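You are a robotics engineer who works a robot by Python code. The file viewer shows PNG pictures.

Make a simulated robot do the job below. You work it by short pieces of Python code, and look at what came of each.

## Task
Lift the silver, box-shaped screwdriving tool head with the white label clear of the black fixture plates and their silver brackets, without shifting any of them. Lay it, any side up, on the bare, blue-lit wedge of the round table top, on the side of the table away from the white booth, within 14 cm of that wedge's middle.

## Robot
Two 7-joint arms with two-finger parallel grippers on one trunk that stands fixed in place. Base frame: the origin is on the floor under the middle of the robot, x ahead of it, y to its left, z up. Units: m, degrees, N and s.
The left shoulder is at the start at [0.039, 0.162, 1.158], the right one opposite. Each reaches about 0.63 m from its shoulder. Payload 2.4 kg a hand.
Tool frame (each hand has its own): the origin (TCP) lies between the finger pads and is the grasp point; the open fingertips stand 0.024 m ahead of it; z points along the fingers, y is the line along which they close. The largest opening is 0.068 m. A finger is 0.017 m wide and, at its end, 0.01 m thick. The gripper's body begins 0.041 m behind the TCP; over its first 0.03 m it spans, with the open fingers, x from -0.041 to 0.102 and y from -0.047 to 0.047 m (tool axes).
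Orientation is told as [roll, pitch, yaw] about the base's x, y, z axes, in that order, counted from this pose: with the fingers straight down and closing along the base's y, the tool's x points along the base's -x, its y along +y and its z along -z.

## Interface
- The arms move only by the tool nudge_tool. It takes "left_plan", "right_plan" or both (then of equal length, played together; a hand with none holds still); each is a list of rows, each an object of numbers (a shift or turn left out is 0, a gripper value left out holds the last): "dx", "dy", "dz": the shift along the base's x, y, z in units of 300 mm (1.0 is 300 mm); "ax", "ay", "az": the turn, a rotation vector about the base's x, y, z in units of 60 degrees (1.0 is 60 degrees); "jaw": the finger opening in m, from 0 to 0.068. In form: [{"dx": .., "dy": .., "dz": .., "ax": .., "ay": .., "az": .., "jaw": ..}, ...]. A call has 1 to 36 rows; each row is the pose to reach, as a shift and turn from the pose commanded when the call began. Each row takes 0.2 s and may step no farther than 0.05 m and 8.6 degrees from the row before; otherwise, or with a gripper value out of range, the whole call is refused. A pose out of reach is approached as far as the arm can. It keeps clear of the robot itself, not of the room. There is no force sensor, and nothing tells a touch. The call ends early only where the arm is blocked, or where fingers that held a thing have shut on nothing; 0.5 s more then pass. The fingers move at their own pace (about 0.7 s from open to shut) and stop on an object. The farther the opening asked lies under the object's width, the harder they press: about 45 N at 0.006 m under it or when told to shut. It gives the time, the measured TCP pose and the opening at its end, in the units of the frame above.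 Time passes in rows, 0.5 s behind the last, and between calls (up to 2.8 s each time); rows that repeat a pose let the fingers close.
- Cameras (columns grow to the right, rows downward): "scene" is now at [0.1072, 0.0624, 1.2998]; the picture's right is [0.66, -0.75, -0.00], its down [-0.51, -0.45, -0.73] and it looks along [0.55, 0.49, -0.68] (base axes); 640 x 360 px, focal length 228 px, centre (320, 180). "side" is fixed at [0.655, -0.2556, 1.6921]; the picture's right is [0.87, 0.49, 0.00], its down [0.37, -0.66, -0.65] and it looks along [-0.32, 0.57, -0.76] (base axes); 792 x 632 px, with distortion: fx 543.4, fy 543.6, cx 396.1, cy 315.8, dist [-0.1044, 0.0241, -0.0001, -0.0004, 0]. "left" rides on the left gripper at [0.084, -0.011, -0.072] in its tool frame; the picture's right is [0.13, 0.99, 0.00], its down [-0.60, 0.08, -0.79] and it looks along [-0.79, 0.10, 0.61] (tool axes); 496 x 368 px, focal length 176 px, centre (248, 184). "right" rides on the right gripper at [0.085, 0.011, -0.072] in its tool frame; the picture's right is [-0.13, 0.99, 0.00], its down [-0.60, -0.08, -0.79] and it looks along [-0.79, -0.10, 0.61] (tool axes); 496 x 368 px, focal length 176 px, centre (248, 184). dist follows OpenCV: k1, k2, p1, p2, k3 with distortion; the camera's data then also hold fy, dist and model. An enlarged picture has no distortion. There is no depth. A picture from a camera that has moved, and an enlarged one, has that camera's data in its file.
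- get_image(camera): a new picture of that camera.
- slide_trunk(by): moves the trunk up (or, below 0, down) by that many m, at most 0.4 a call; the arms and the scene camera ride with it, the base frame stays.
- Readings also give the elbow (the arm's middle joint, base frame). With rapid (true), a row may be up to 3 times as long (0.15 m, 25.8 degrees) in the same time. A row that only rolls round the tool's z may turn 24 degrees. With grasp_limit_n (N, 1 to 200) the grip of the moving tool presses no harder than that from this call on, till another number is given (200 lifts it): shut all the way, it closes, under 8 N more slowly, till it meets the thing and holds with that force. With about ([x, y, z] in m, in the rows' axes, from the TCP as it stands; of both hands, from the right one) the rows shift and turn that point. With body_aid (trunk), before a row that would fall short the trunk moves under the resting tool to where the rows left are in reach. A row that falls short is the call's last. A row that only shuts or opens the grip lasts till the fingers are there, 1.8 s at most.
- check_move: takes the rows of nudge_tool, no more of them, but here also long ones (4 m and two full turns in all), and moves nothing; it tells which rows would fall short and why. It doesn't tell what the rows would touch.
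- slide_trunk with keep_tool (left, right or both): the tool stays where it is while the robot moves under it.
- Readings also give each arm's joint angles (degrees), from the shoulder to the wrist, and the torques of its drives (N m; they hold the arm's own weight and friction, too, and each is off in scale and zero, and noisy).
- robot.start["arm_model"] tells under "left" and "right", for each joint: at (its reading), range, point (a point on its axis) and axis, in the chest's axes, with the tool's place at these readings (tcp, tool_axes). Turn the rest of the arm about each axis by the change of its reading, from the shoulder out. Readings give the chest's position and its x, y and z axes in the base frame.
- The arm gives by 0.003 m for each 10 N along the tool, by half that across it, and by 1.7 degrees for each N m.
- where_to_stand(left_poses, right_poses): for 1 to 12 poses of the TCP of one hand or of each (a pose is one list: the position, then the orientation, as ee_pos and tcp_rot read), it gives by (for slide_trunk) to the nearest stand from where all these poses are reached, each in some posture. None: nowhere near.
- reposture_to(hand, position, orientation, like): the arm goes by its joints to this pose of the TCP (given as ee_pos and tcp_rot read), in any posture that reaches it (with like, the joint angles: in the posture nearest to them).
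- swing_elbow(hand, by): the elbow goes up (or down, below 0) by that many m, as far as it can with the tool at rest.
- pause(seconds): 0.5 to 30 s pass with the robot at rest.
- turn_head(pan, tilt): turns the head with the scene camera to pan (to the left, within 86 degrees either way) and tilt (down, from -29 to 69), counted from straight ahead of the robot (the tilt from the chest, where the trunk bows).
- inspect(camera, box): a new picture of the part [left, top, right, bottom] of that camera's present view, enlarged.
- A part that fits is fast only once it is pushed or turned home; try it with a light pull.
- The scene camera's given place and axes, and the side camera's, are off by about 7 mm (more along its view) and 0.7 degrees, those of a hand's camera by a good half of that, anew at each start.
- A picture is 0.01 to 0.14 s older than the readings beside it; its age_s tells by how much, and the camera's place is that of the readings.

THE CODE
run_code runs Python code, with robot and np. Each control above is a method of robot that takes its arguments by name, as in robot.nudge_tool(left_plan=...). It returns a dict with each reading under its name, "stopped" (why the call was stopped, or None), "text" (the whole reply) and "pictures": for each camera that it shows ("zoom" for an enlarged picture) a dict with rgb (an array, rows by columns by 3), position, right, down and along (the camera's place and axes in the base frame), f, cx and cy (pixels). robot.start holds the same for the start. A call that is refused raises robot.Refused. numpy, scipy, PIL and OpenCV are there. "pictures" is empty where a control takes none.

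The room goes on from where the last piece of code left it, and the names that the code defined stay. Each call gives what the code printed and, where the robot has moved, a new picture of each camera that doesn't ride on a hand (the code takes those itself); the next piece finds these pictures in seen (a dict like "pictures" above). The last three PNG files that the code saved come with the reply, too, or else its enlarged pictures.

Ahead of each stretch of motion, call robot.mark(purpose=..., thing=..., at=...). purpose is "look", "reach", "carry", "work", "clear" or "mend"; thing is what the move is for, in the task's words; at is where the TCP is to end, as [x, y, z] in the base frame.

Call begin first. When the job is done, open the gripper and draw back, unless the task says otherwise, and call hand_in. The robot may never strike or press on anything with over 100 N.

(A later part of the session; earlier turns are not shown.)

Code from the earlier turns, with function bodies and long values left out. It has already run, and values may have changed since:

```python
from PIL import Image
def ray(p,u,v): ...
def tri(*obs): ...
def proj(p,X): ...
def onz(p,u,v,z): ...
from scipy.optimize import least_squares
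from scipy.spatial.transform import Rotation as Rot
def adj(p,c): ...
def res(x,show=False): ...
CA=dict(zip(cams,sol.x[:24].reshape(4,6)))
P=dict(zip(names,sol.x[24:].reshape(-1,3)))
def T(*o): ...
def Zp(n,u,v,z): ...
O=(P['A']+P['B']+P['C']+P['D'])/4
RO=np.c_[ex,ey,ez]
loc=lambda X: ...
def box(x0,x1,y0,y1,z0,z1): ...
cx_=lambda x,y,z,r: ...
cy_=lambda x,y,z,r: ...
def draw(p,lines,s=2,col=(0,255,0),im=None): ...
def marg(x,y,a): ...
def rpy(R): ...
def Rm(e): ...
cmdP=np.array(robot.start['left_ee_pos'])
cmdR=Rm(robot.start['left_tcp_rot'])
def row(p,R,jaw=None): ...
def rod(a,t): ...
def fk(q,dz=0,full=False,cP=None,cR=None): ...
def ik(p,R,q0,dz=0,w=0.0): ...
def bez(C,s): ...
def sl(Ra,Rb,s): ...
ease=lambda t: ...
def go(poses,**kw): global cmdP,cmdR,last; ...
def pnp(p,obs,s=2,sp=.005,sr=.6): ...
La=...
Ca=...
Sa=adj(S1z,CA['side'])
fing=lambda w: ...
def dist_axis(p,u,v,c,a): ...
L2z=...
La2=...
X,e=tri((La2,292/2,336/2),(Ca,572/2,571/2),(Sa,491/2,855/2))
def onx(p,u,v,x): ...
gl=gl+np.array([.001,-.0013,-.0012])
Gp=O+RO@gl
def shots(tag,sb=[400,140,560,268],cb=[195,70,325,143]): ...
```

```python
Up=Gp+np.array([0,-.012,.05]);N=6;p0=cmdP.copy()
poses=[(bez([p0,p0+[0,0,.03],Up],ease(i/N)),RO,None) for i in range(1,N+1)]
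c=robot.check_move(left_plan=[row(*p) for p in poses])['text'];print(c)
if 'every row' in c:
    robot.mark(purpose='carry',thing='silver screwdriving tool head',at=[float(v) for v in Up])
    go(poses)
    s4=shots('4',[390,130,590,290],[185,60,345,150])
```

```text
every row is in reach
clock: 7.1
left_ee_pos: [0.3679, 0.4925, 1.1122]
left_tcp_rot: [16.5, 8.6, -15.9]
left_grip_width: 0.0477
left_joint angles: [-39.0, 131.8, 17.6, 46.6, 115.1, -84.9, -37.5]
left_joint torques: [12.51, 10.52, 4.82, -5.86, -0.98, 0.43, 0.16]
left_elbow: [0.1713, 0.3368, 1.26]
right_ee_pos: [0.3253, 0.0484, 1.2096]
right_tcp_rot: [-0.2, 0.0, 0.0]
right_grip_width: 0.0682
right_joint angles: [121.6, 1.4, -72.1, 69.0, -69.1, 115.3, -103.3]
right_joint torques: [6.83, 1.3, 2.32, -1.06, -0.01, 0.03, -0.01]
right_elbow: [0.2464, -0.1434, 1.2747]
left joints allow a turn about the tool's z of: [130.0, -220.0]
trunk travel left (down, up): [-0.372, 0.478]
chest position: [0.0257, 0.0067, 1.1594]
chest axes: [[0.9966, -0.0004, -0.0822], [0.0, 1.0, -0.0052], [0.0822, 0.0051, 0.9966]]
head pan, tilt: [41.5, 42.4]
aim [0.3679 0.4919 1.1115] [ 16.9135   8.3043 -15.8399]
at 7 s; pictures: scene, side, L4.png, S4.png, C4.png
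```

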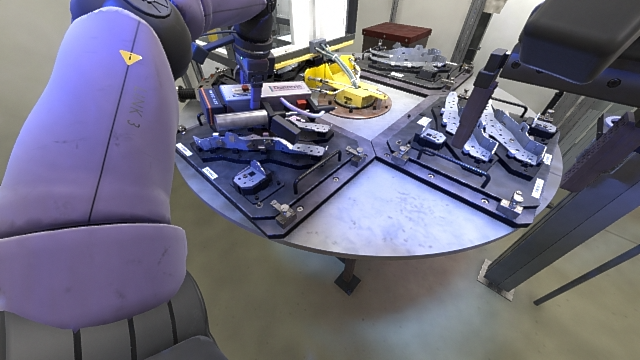

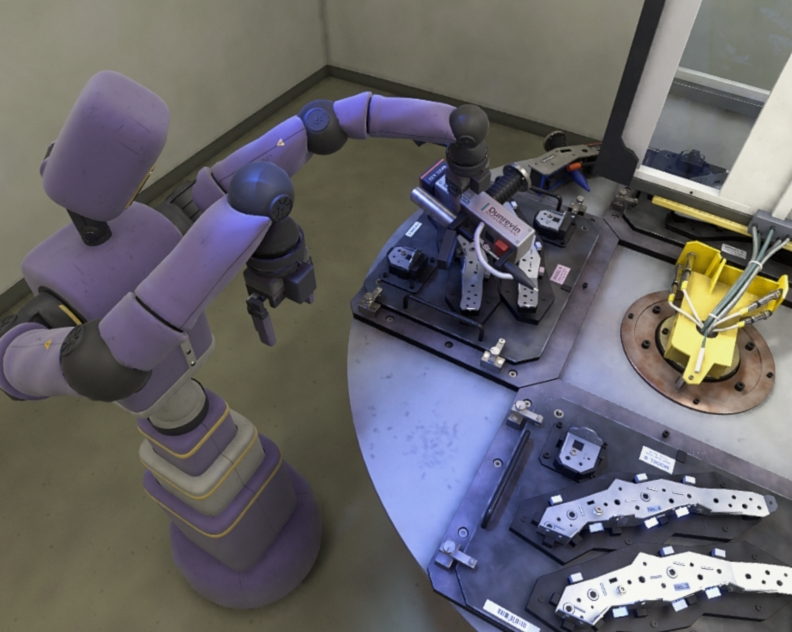

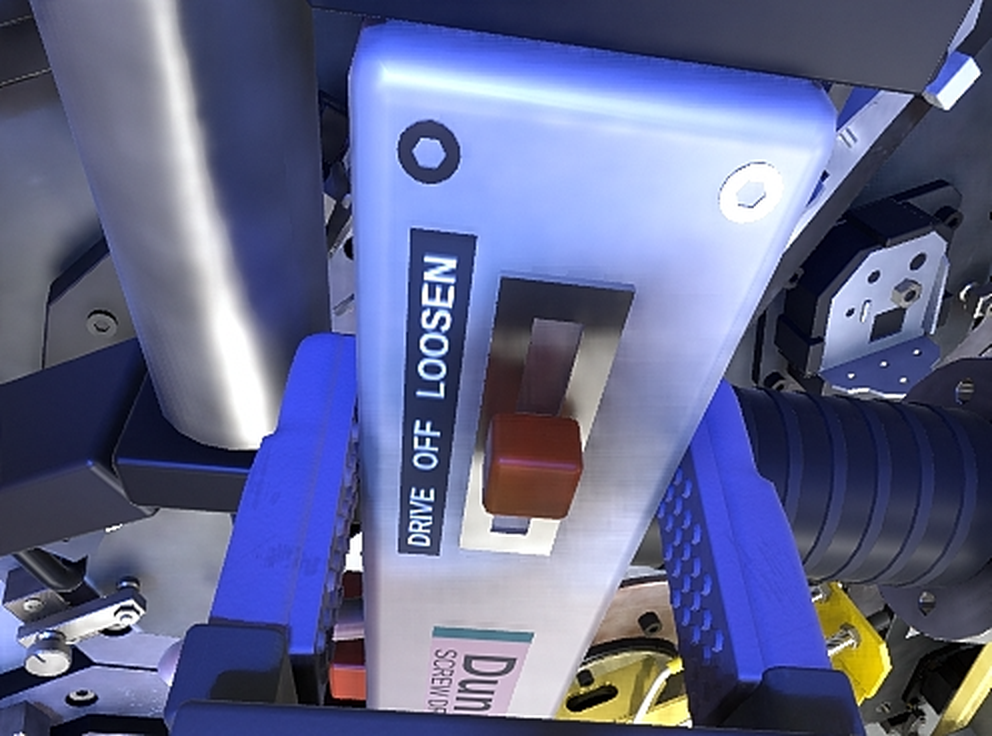

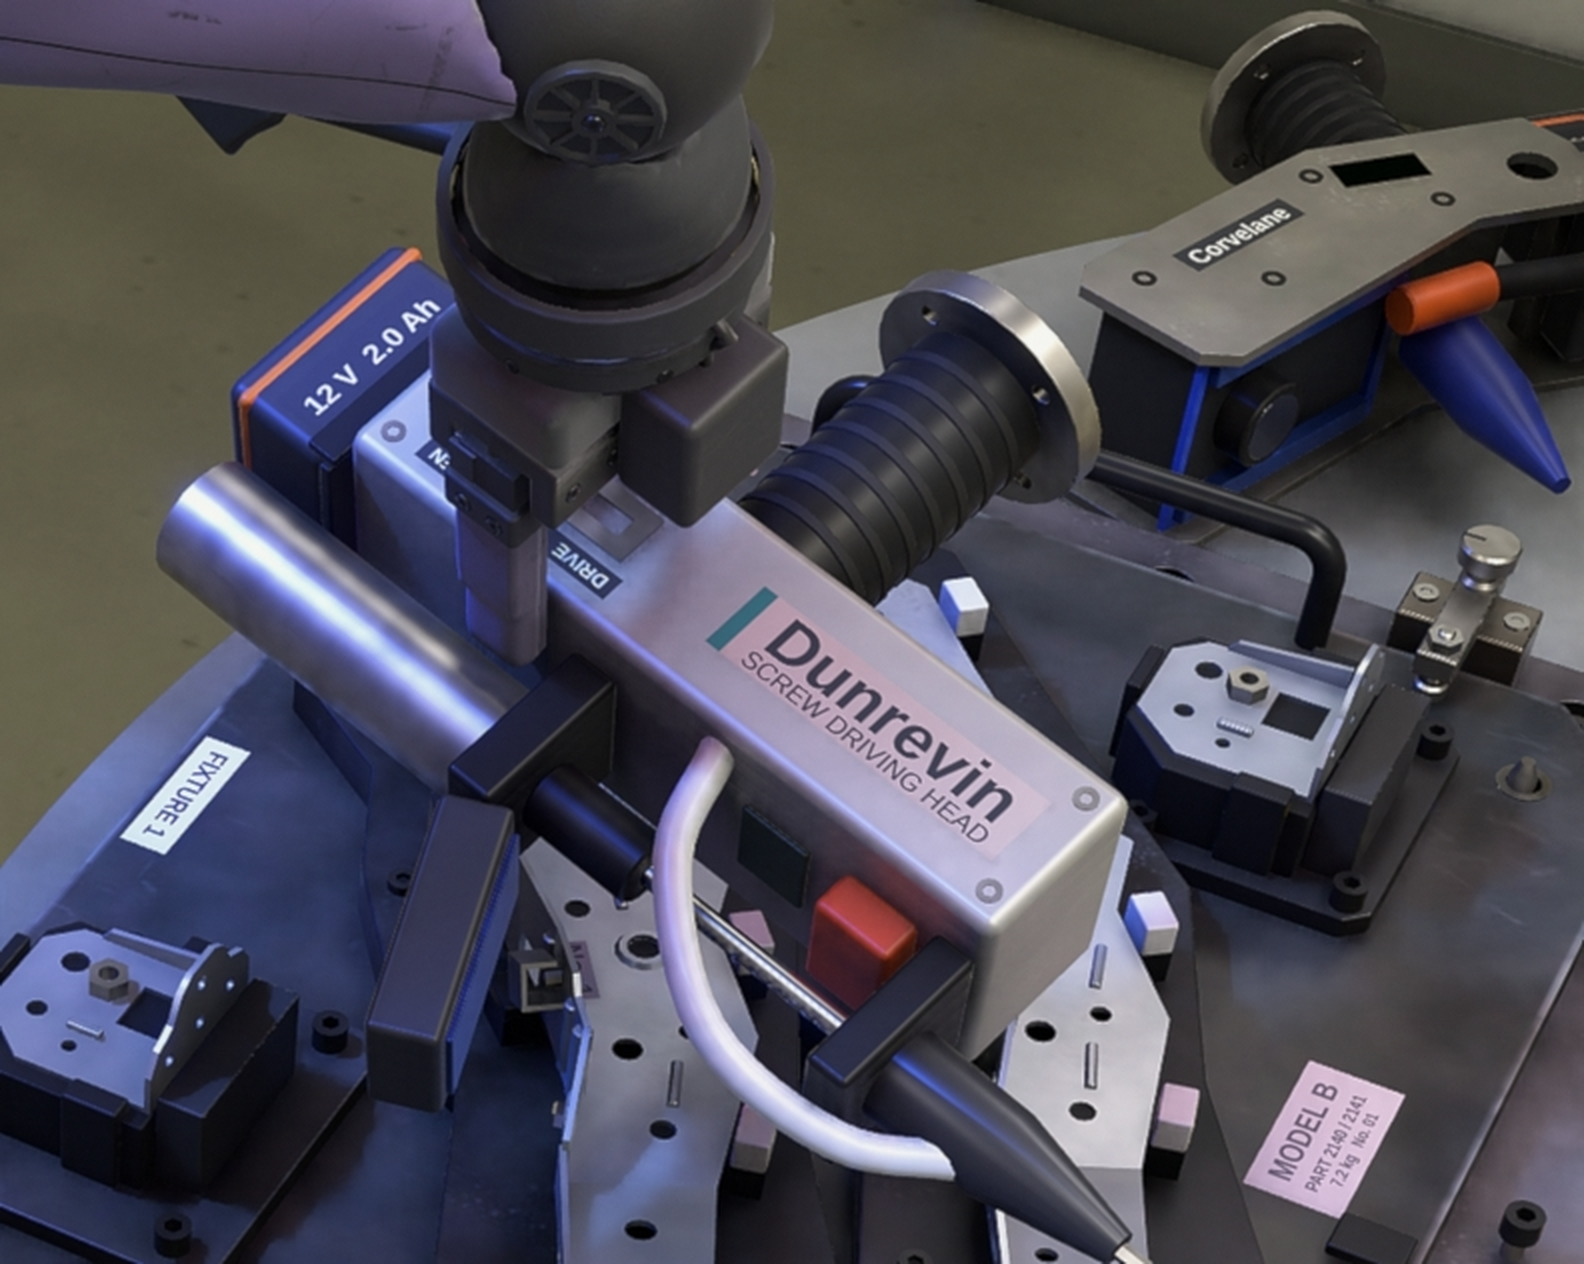

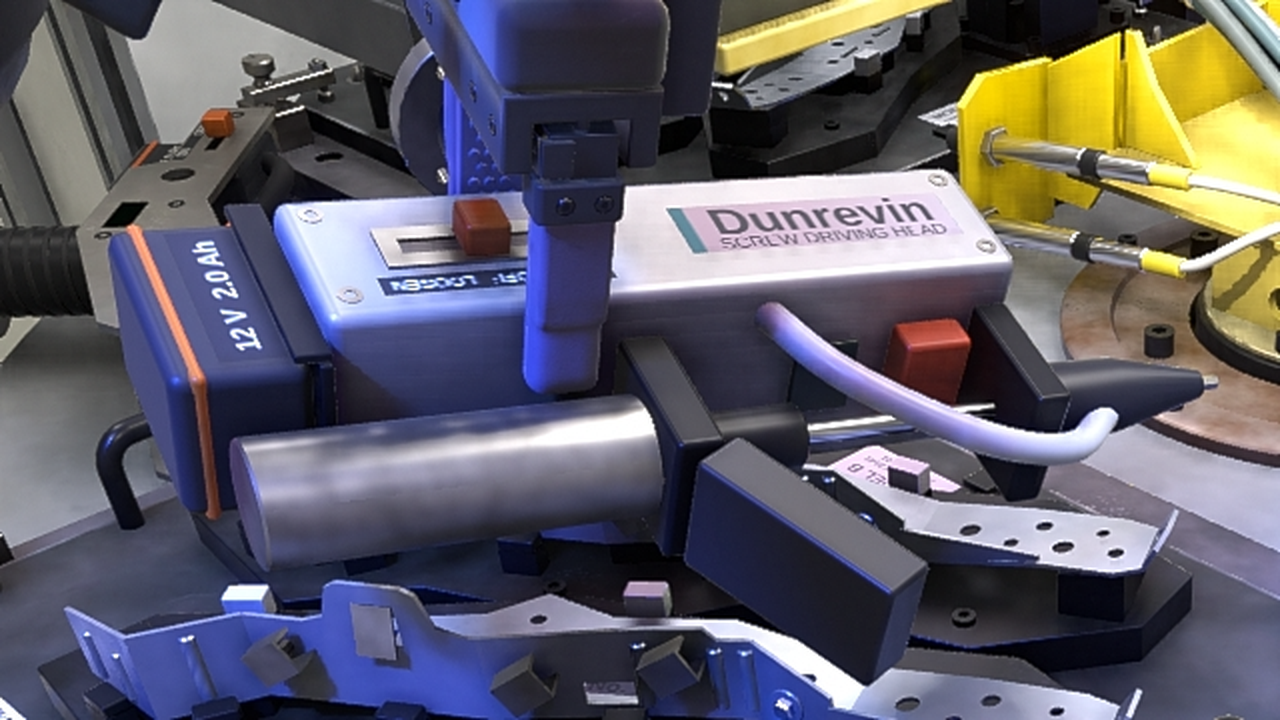

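```python
Rp=Rm([0,0,-35]);gh=np.array([-.041,0,.0025])
Pl=np.array([.453,.154,.9665])+Rp@gh;print(Pl,marg(.453,.154,-35))
p0=cmdP.copy();N=19
C=[p0,np.array([.39,.34,1.13]),Pl+[0,0,.17],Pl+[0,0,.13],Pl+[0,0,.02]]
poses=[(bez(C,ease(i/N)),sl(RO,Rp,ease(min(1,i/13))),None) for i in range(1,N+1)]
low=np.array([[x,y,-.066] for x in(-.098,.098) for y in(-.024,.024)]+[[-.138,.034,-.057],[-.138,-.028,-.057],[-.126,-.055,-.049],[.009,-.128,-.05],[.024,-.12,-.05],[.169,-.048,-.035],[-.011,.11,-.065],[.021,.11,-.04],[-.043,.11,-.04]])
ok=True
for p,R,_ in poses:
    q=(low-gh)@R.T+p;over=(q[:,1]>.28)|(q[:,0]>.58)
    zz=q[over,2].min() if over.any() else 9
    ok&=zz>1.0
    print(p,np.round(rpy(R)),round(zz,3))
c=robot.check_move(left_plan=[row(*p) for p in poses]+[row(Pl-[0,0,.005],Rp)])['text'];print(c,ok)
if 'every row' in c and ok:
    robot.mark(purpose='carry',thing='silver screwdriving tool head',at=[float(v) for v in Pl])
    go(poses)
    s5=shots('5',[300,290,560,498],[260,120,530,272])
```

```text
[0.4194 0.1775 0.969 ] (np.float64(0.0192294883651159), np.float64(-0.02709751157880902))
[0.3686 0.487  1.1121] [ 17.   8. -16.] 1.019
[0.3707 0.473  1.1137] [ 16.   8. -17.] 1.022
[0.374  0.4511 1.1162] [ 14.   8. -19.] 1.026
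[0.3784 0.4226 1.119 ] [ 13.   7. -20.] 1.031
[0.3837 0.3891 1.1217] [ 11.   6. -22.] 1.035
[0.3895 0.3529 1.1238] [  9.   5. -25.] 1.04
[0.3955 0.3163 1.1244] [  7.   4. -27.] 1.049
[0.4013 0.2817 1.123 ] [  5.   3. -29.] 1.056
[0.4065 0.2511 1.1189] [  4.   2. -31.] 1.054
[0.4109 0.2259 1.1116] [  2.   1. -33.] 1.047
[0.4142 0.2067 1.101 ] [  1.   1. -34.] 1.035
[0.4166 0.1934 1.0871] [  0.   0. -35.] 1.045
[0.4181 0.185  1.0707] [  0.   0. -35.] 9
[0.4189 0.1805 1.0525] [  0.   0. -35.] 9
[0.4193 0.1784 1.0339] [  0.   0. -35.] 9
[0.4194 0.1777 1.0166] [  0.   0. -35.] 9
[0.4194 0.1775 1.0022] [  0.   0. -35.] 9
[0.4194 0.1775 0.9925] [  0.   0. -35.] 9
[0.4194 0.1775 0.989 ] [  0.   0. -35.] 9
every row is in reach True
clock: 11.9
left_ee_pos: [0.4159, 0.1761, 0.9901]
left_tcp_rot: [0.0, 0.2, -35.0]
left_grip_width: 0.0477
left_joint angles: [-57.9, 145.2, 46.4, 87.3, 115.6, -66.3, 3.5]
left_joint torques: [14.93, 2.02, 8.05, -3.87, 0.08, 0.32, 0.07]
left_elbow: [0.2291, 0.2829, 1.2387]
right_ee_pos: [0.3253, 0.0479, 1.2093]
right_tcp_rot: [-0.2, 0.0, 0.0]
right_grip_width: 0.0682
right_joint angles: [121.8, 0.7, -72.2, 68.4, -69.2, 115.2, -103.2]
right_joint torques: [6.96, 1.19, 2.31, -0.84, 0.0, 0.05, -0.01]
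right_elbow: [0.2472, -0.1401, 1.2768]
left joints allow a turn about the tool's z of: [170.0, -170.0]
trunk travel left (down, up): [-0.372, 0.478]
chest position: [0.0264, 0.0034, 1.1602]
chest axes: [[0.9966, -0.0002, -0.0829], [0.0, 1.0, -0.0023], [0.0829, 0.0023, 0.9966]]
head pan, tilt: [41.5, 42.4]
aim [0.4194 0.1775 0.989 ] [  0.   0. -35.]
at 12 s; pictures: scene, side, L5.png, S5.png, C5.png
```

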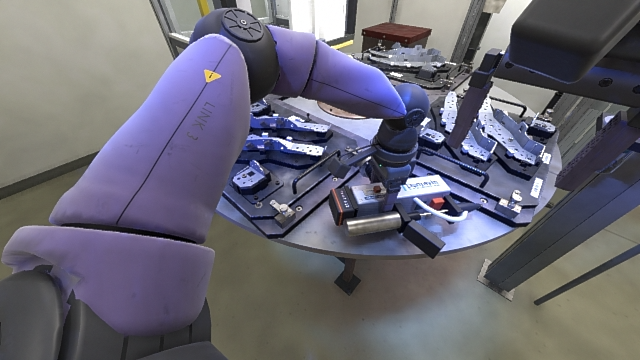

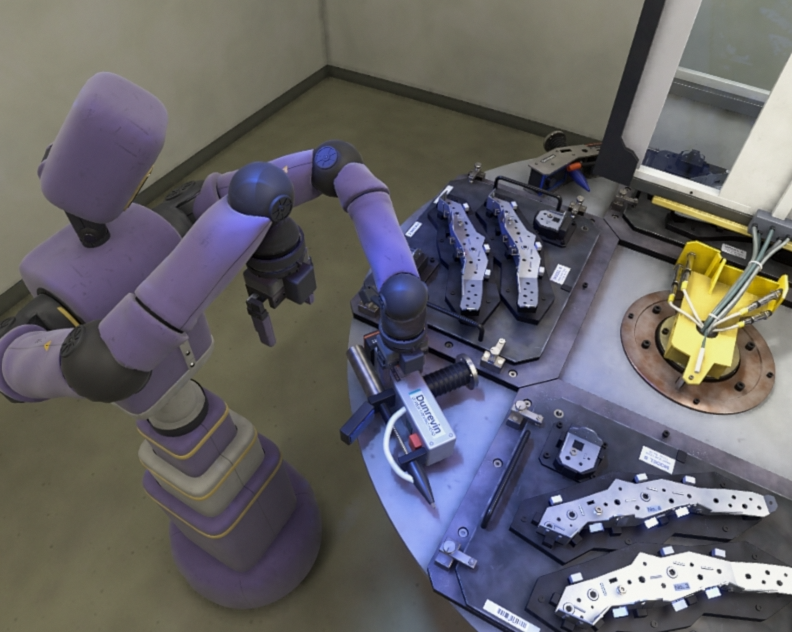

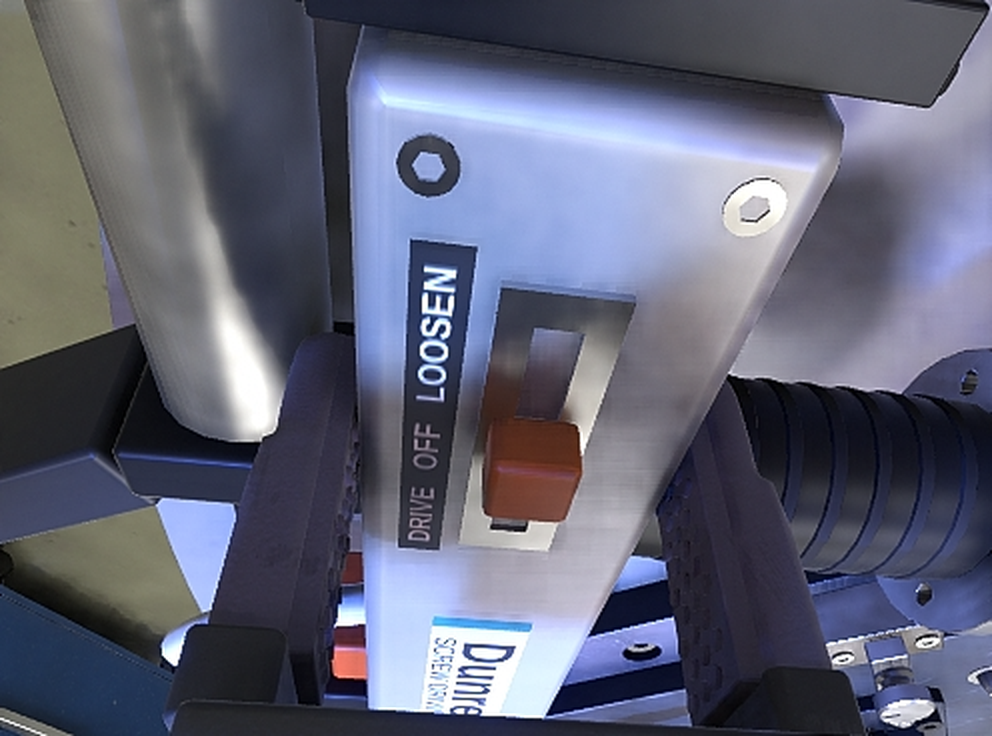

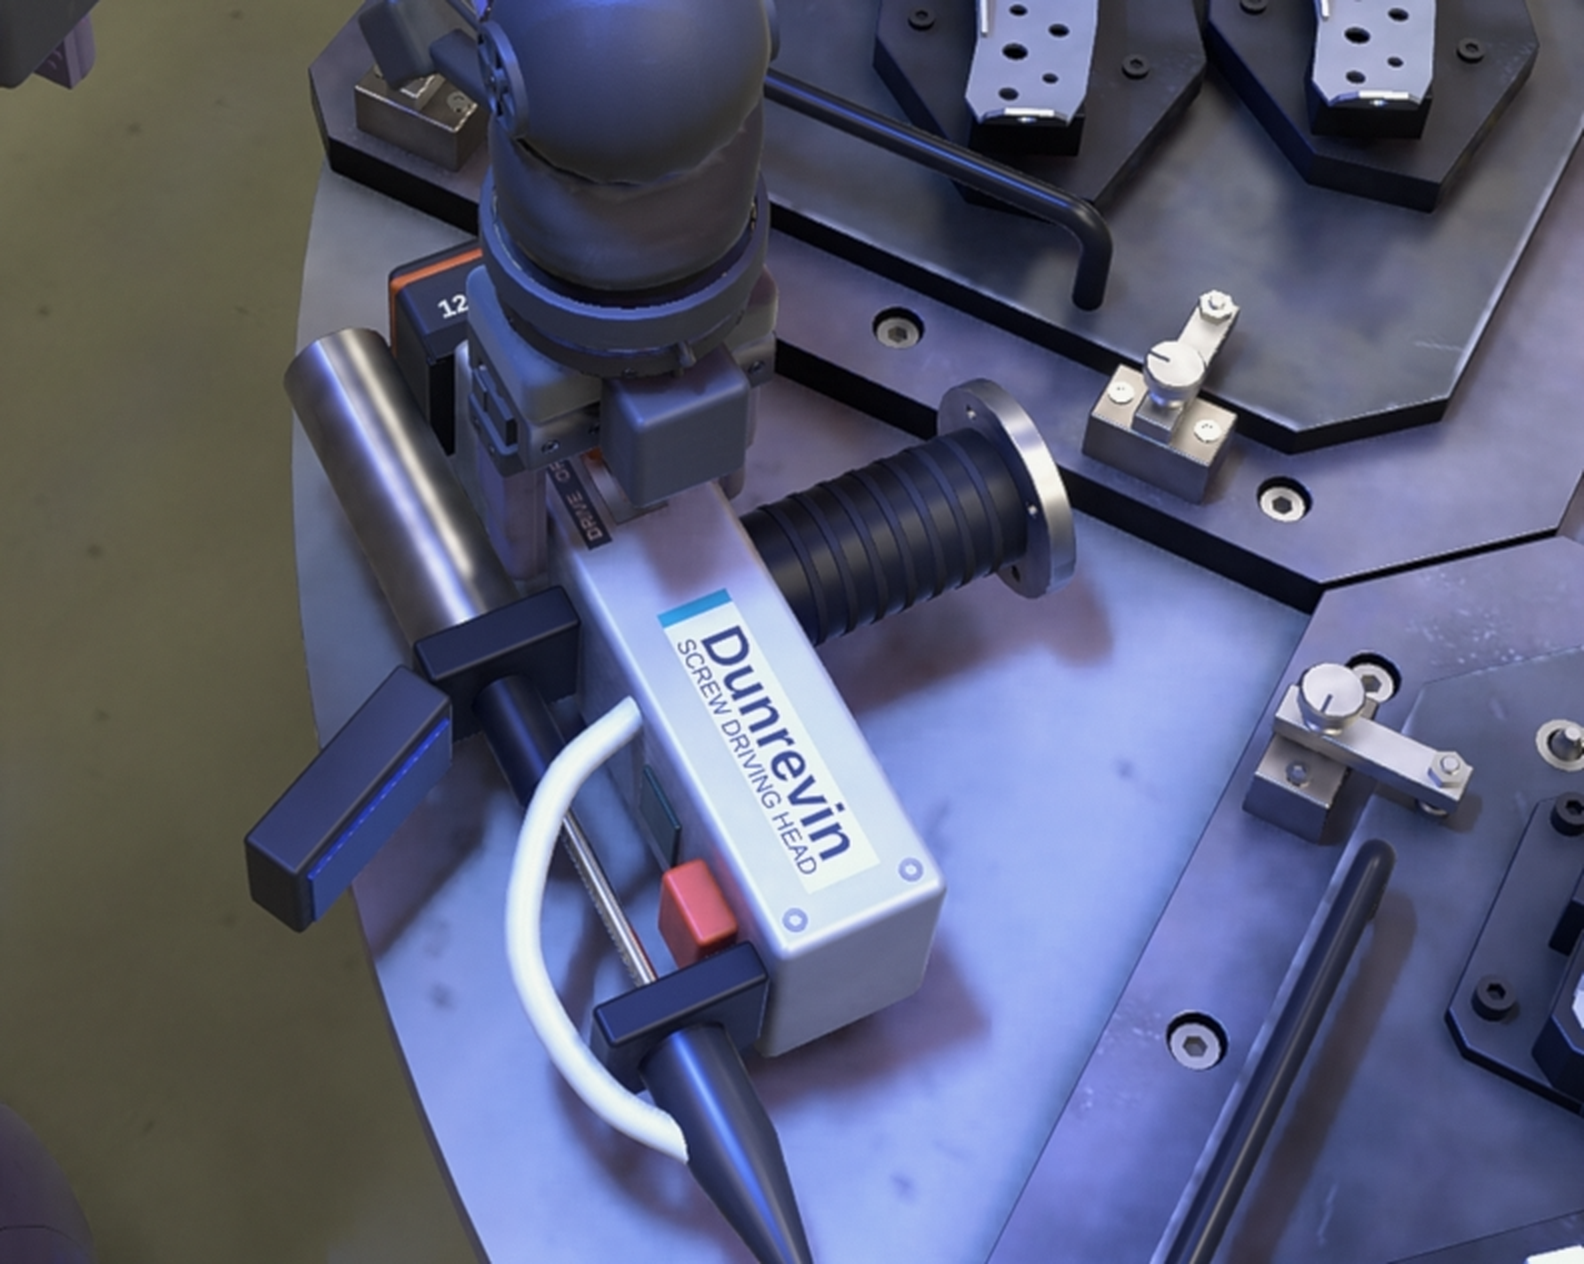

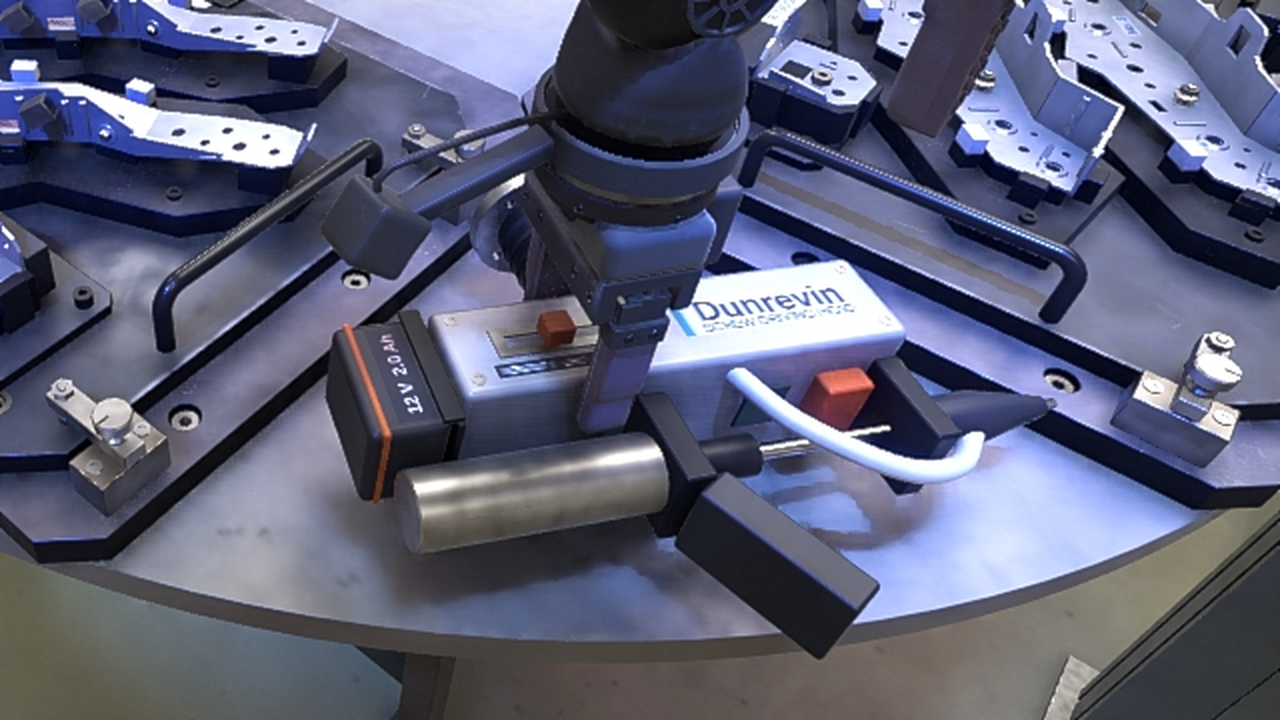

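```python
Sa5=adj(s5[1],CA['side'])
Ca5,_=pnp(s5[2],[(P['sLm'],(355,280)),(P['sLn'],(183,419)),(P['sRo'],(1061,382)),(P['kLn'],(112,413)),(P['kRo'],(1220,370)),(P['nLi'],(415,132)),(P['hole1'],(230,150))])
LP={k:loc(P[k]) for k in['A','B','C','D','tip','cyan_near','cyan_far','fl1','fl2']}
LP['cam']=np.array([.0089,-.1266,-.0151]);LP['cyl']=np.array([-.1253,-.048,-.0325]);LP['bo']=np.array([-.1296,-.0269,-.0114])
def fit(obs,o0,R0):
    def f(x):
        R=Rot.from_rotvec(x[3:]).as_matrix()@R0
        return np.concatenate([proj(p,R@LP[k]+x[:3])-np.array(uv)/2 for p,k,uv in obs])
    r=least_squares(f,np.r_[o0,0,0,0],x_scale=.01,loss='soft_l1');print(np.round(r.fun,1))
    return r.x[:3],Rot.from_rotvec(r.x[3:]).as_matrix()@R0
O5,R5=fit([(Sa5,'C',(910,869)),(Sa5,'D',(795,920)),(Sa5,'cyan_near',(657,615)),(Sa5,'cyan_far',(724,588)),(Sa5,'fl1',(971,412)),(Sa5,'fl2',(1033,509)),(Sa5,'cam',(247,839)),(Sa5,'bo',(395,285)),
 (Ca5,'A',(479,380)),(Ca5,'B',(450,321)),(Ca5,'C',(841,267)),(Ca5,'D',(885,321)),(Ca5,'tip',(1054,402)),(Ca5,'cyan_near',(685,337)),(Ca5,'cyl',(407,511)),(Ca5,'bo',(386,432))],cmdP-Rp@gh,Rp)
print(O5,rpy(R5));print(low@R5.T+O5);print('tcp from head',O5+R5@gh)
```

```text
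pnp [-0.003   0.0034 -0.0001] [-0.3822  0.0427  0.0792] [-1.3  1.4 -1.6  1.   0.6  1.  -1.   0.8 -0.7 -1.9 -1.9  0.1  6.3 -2.5]
[-0.2 -0.2 -0.3 -0.1  0.2  0.4 -0.2  0.1 -0.1 -0.  -1.3 -0.1  0.7  0.1
  0.9  0.  -0.7 -0.7 -0.3 -0.5 -0.2  0.8  0.3 -0.7 -0.1  0.2  1.  -0.8
  0.1  0.1  0.2  1. ]
[0.4493 0.1555 0.9851] [  0.7691   3.0452 -35.0802]
[[0.3531 0.1948 0.924 ]
 [0.3807 0.2341 0.9247]
 [0.5132 0.0823 0.9136]
 [0.5408 0.1216 0.9143]
 [0.3541 0.2648 0.9359]
 [0.3184 0.2141 0.9351]
 [0.3129 0.1848 0.9421]
 [0.3812 0.0477 0.9329]
 [0.3981 0.0456 0.9322]
 [0.5585 0.0207 0.9405]
 [0.5013 0.2544 0.9222]
 [0.5283 0.235  0.9455]
 [0.476  0.2718 0.9489]]
tcp from head [0.4159 0.1789 0.9897]
at 12 s; pictures: none, as the robot has not moved
```

```python
for h in(.064,.066,.068):print(h,proj(Sa5,R5@np.array([.097,-.023,-h+.001])+O5)*2,proj(Sa5,R5@np.array([.097,.023,-h+.001])+O5)*2)
dR=Rm([.2,.2,-35])@R5.T
Rn=dR@cmdR
Pn=cmdP+np.array([.002,0,(.9005+.066+gh[2]-.002)-(O5+R5@gh)[2]])
print(Pn,rpy(Rn))
p0=cmdP.copy();Ra=cmdR.copy();N=6
poses=[(p0+(Pn-p0)*ease(i/N),sl(Ra,Rn,ease(min(1,i/4))),None) for i in range(1,N+1)]
c=robot.check_move(left_plan=[row(*p) for p in poses])['text'];print(c)
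if 'every row' in c:
    robot.mark(purpose='carry',thing='silver screwdriving tool head',at=[float(v) for v in Pn])
    go(poses)
    s6=shots('6',[300,290,560,498],[260,120,530,272])
```

```text
0.064 [ 763.9634 1053.6597] [921.2493 982.4699]
0.066 [ 763.4945 1056.6804] [920.4918 985.58  ]
0.068 [ 763.0273 1059.6897] [919.7372 988.6785]
[0.4214 0.1775 0.9663] [ -0.5738  -2.8442 -34.8894]
every row is in reach
clock: 13.5
left_ee_pos: [0.4189, 0.1763, 0.9684]
left_tcp_rot: [-0.5, -3.8, -34.7]
left_grip_width: 0.0477
left_joint angles: [-60.6, 143.6, 45.7, 88.8, 112.8, -59.5, 4.4]
left_joint torques: [13.25, 2.01, 6.95, -2.5, 0.1, 0.36, 0.07]
left_elbow: [0.2333, 0.2895, 1.2295]
right_ee_pos: [0.3249, 0.048, 1.2093]
right_tcp_rot: [-0.2, 0.0, 0.0]
right_grip_width: 0.0682
right_joint angles: [121.7, 0.7, -72.3, 68.2, -69.3, 115.2, -103.5]
right_joint torques: [6.55, 0.91, 2.18, -1.15, -0.02, 0.03, -0.03]
right_elbow: [0.2465, -0.1399, 1.2727]
left joints allow a turn about the tool's z of: [170.0, -170.0]
trunk travel left (down, up): [-0.372, 0.478]
chest position: [0.0252, 0.0034, 1.1595]
chest axes: [[0.9966, -0.0001, -0.0818], [-0.0001, 1.0, -0.0024], [0.0818, 0.0024, 0.9966]]
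head pan, tilt: [41.5, 42.4]
aim [0.4214 0.1775 0.9663] [ -0.5738  -2.8442 -34.8894]
at 14 s; pictures: scene, side, L6.png, S6.png, C6.png
```

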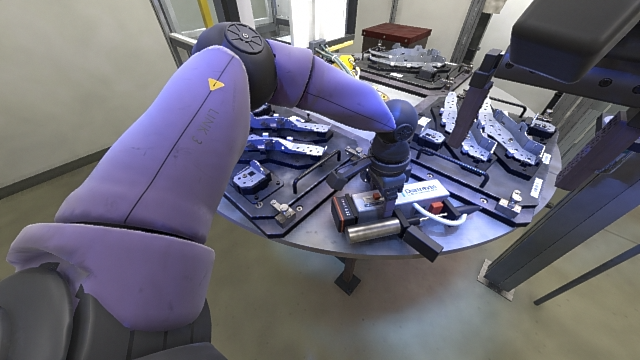

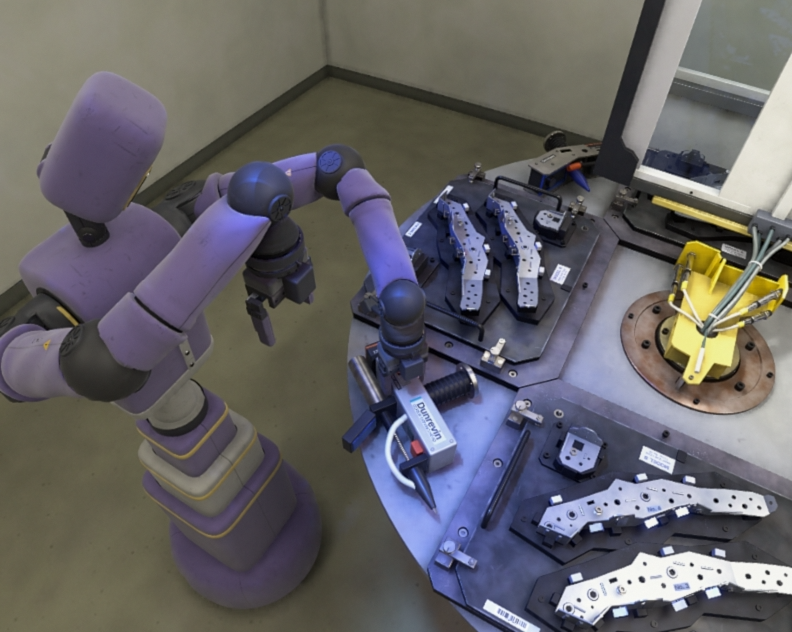

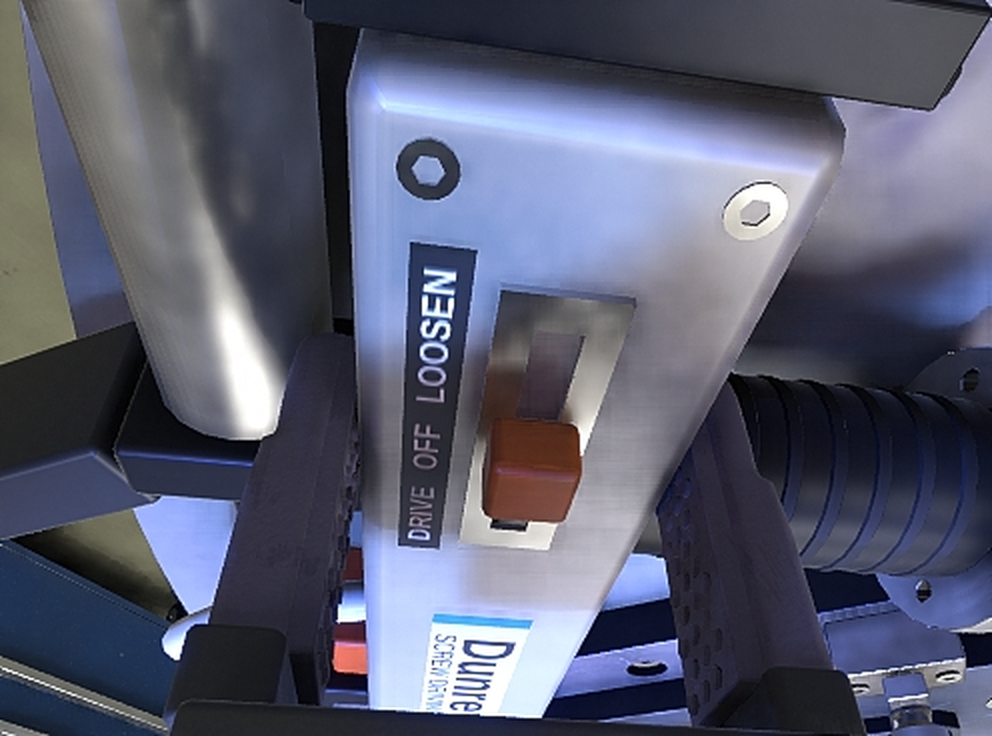

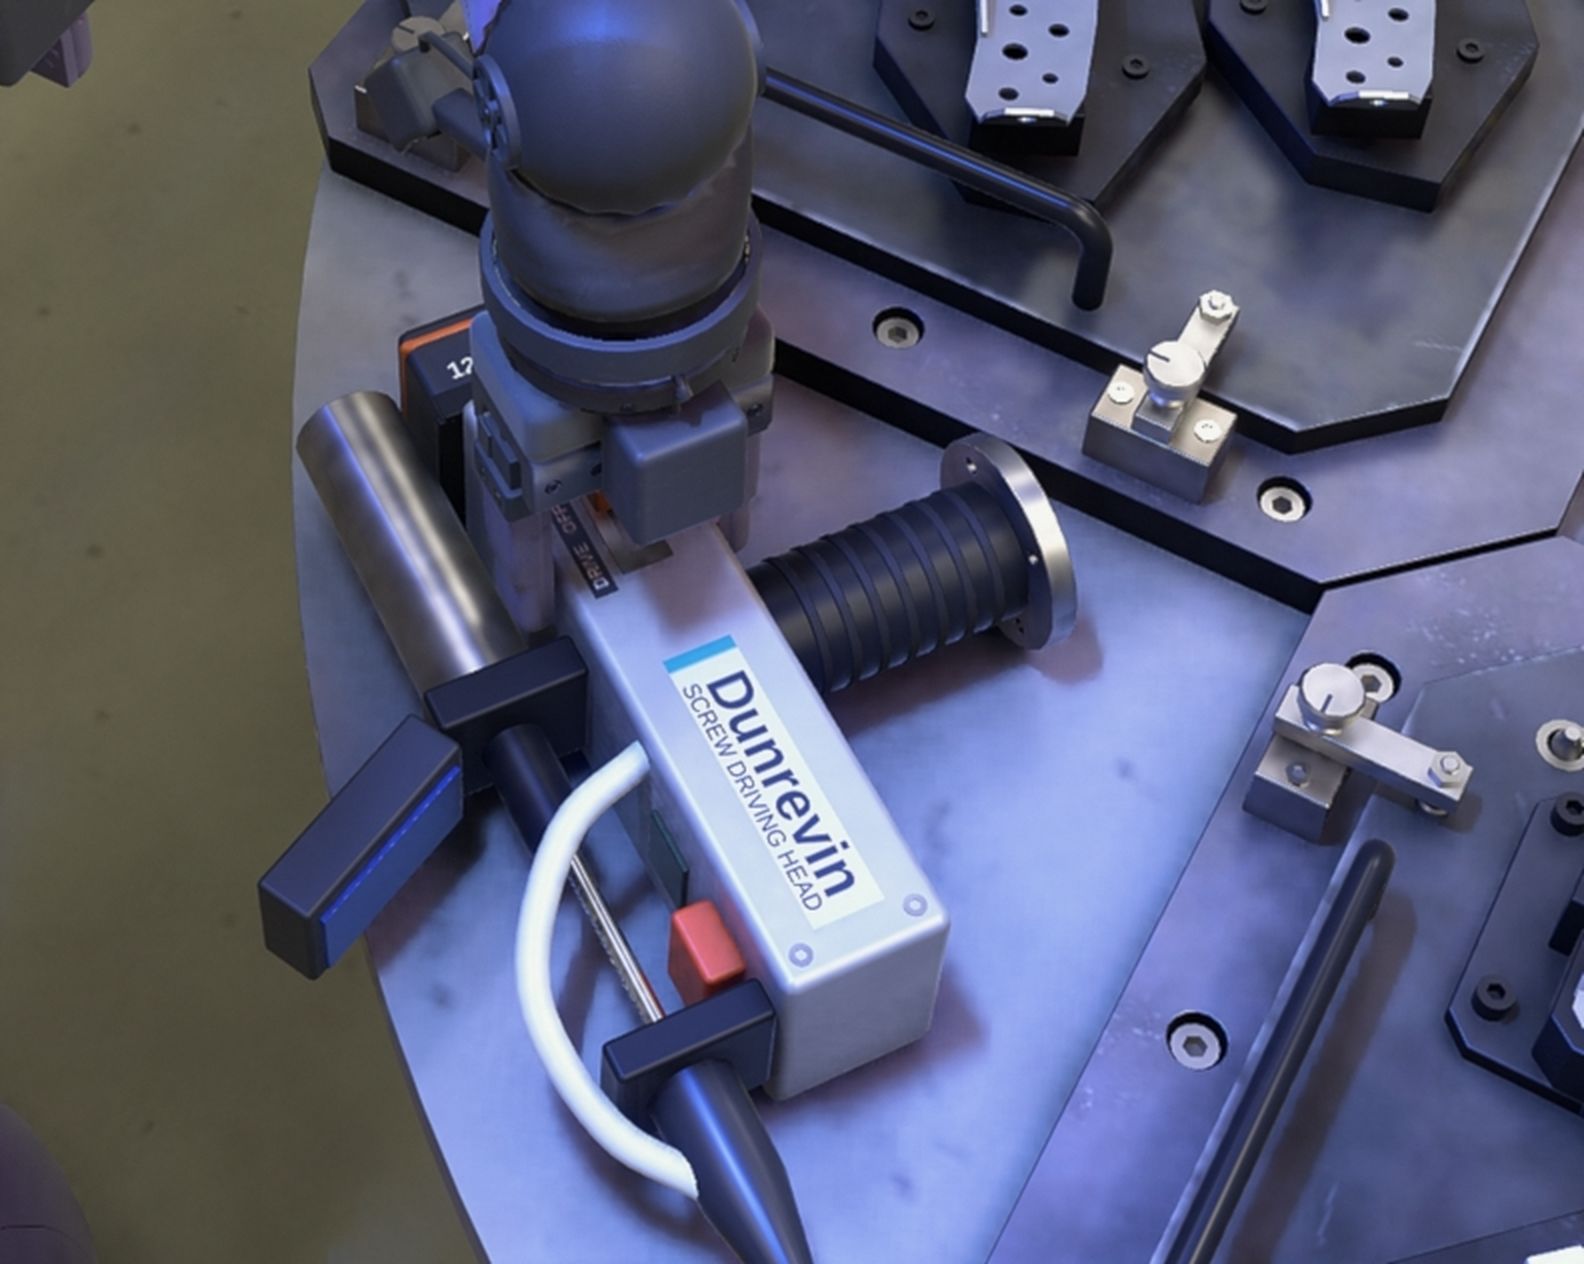

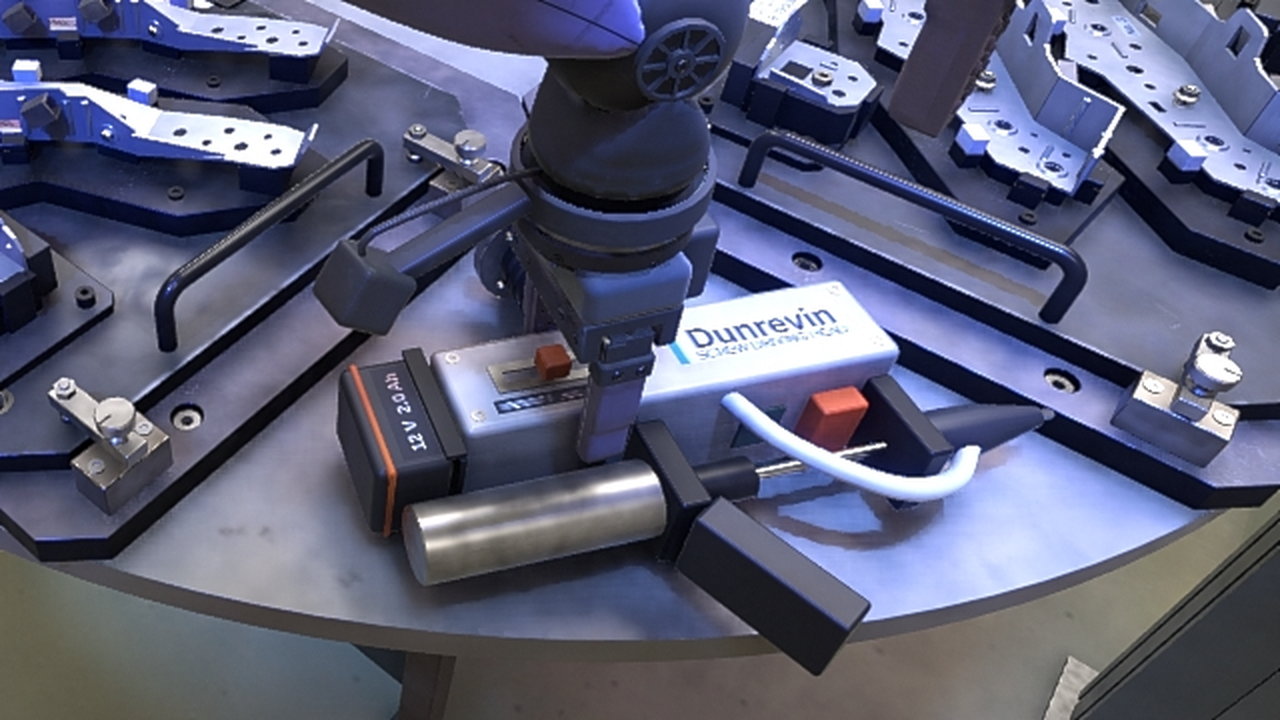

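```python
Sa6=adj(s6[1],CA['side'])
Ca6,_=pnp(s6[2],[(P['sRm'],(807,263)),(P['sLn'],(187,419)),(P['sRo'],(1061,382)),(P['kLn'],(116,412)),(P['kRo'],(1220,370)),(P['nLi'],(417,132)),(P['kLi'],(470,140)),(P['hole1'],(241,146))])
O6,R6=fit([(Sa6,'C',(915,905)),(Sa6,'D',(800,955)),(Sa6,'cyan_near',(663,661)),(Sa6,'cyan_far',(729,634)),(Sa6,'fl1',(971,465)),(Sa6,'fl2',(1033,559)),(Sa6,'cam',(260,884)),(Sa6,'bo',(404,349)),
 (Ca6,'A',(478,416)),(Ca6,'B',(452,358)),(Ca6,'C',(834,290)),(Ca6,'D',(878,341)),(Ca6,'tip',(1052,414)),(Ca6,'cyan_near',(678,365)),(Ca6,'cyl',(415,545)),(Ca6,'bo',(392,471))],cmdP-Rp@gh,Rp)
print(O6,rpy(R6));print(low@R6.T+O6)
```

```text
pnp [-0.0021  0.0034  0.0037] [-0.5806  0.4072  0.2391] [ 0.4  1.3 -1.1 -0.6  1.   0.6  0.1  0.5 -0.9 -1.5 -0.5 -0.8  0.3  0.5
  0.8 -0. ]
[-0.6 -0.3  0.1 -0.   0.1  0.4 -0.3  0.4  0.   0.3 -1.1 -0.3  0.7 -0.2
  1.2 -0.4  0.1 -0.1 -0.4  0.1  0.3  0.1  0.  -0.3 -0.6 -0.2  1.9 -0.2
 -0.  -0.2  0.2  0.6]
[0.452  0.1547 0.9657] [  0.1552  -0.0272 -34.9998]
[[0.3581 0.1914 0.8996]
 [0.3856 0.2307 0.8998]
 [0.5186 0.079  0.8997]
 [0.5461 0.1183 0.8998]
 [0.3585 0.2618 0.9088]
 [0.323  0.211  0.9086]
 [0.3173 0.182  0.9165]
 [0.386  0.0448 0.9154]
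 [0.4029 0.0427 0.9154]
 [0.5629 0.0185 0.9307]
 [0.5062 0.2512 0.901 ]
 [0.5323 0.2328 0.926 ]
 [0.4799 0.2696 0.926 ]]
at 14 s; pictures: none, as the robot has not moved
```

```python
p0=cmdP.copy();Ra=cmdR.copy();Out=p0+np.array([-.03,.025,.14]);N=8
jw=[.052,.052,.06,.068,.068,.068,.068,.068]
poses=[(p0,Ra,.052)]+[(bez([p0,p0+[0,0,.04],p0+[0,0,.09],Out],ease(i/N)),Ra,jw[i-1]) for i in range(1,N+1)]
c=robot.check_move(left_plan=[row(*p) for p in poses])['text'];print(c)
if 'every row' in c:
    robot.mark(purpose='clear',thing='silver screwdriving tool head',at=[float(v) for v in Out])
    go(poses[:1])
    if last['left_grip_width']>.0505:
        go(poses[1:])
        s7=shots('7',[300,320,560,528],[260,120,530,272])
```

```text
every row is in reach
clock: 14.4
left_ee_pos: [0.418, 0.1761, 0.966]
left_tcp_rot: [-0.6, -3.1, -34.9]
left_grip_width: 0.0522
left_joint angles: [-61.6, 144.3, 45.9, 87.2, 113.6, -60.2, 3.3]
left_joint torques: [8.45, 1.07, 3.72, -1.88, -0.13, -0.21, 0.1]
left_elbow: [0.2329, 0.2858, 1.2252]
right_ee_pos: [0.3257, 0.0486, 1.2093]
right_tcp_rot: [-0.1, 0.0, -0.1]
right_grip_width: 0.0682
right_joint angles: [121.6, 0.3, -72.4, 67.4, -69.5, 115.2, -103.9]
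right_joint torques: [7.51, 0.98, 2.37, -0.9, 0.03, 0.05, 0.06]
right_elbow: [0.2506, -0.1376, 1.2752]
left joints allow a turn about the tool's z of: [170.0, -170.0]
trunk travel left (down, up): [-0.372, 0.478]
chest position: [0.0244, 0.0001, 1.1596]
chest axes: [[0.9967, -0.0003, -0.0807], [0.0002, 1.0, -0.0013], [0.0807, 0.0012, 0.9967]]
head pan, tilt: [41.5, 42.4]
aim [0.4214 0.1775 0.9663] [ -0.5738  -2.8442 -34.8894]
clock: 16.5
left_ee_pos: [0.3872, 0.2002, 1.1085]
left_tcp_rot: [-0.8, -3.0, -34.8]
left_grip_width: 0.0679
left_joint angles: [-39.4, 136.5, 49.6, 91.3, 122.2, -82.2, -0.2]
left_joint torques: [7.64, 2.89, 4.32, -2.23, 0.05, -0.1, 0.07]
left_elbow: [0.1795, 0.3153, 1.2812]
right_ee_pos: [0.3258, 0.0485, 1.2095]
right_tcp_rot: [-0.1, 0.0, 0.0]
right_grip_width: 0.0682
right_joint angles: [121.6, 0.4, -72.4, 67.5, -69.5, 115.2, -104.0]
right_joint torques: [7.36, 1.0, 2.43, -0.88, 0.05, 0.02, 0.1]
right_elbow: [0.2496, -0.1358, 1.2745]
left joints allow a turn about the tool's z of: [180.0, -180.0]
trunk travel left (down, up): [-0.372, 0.478]
chest position: [0.0249, 0.0028, 1.1587]
chest axes: [[0.9967, -0.0001, -0.0806], [0.0, 1.0, -0.0017], [0.0806, 0.0017, 0.9967]]
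head pan, tilt: [41.5, 42.4]
aim [0.3914 0.2025 1.1063] [ -0.5738  -2.8442 -34.8894]
at 16 s; pictures: scene, side, L7.png, S7.png, C7.png
```

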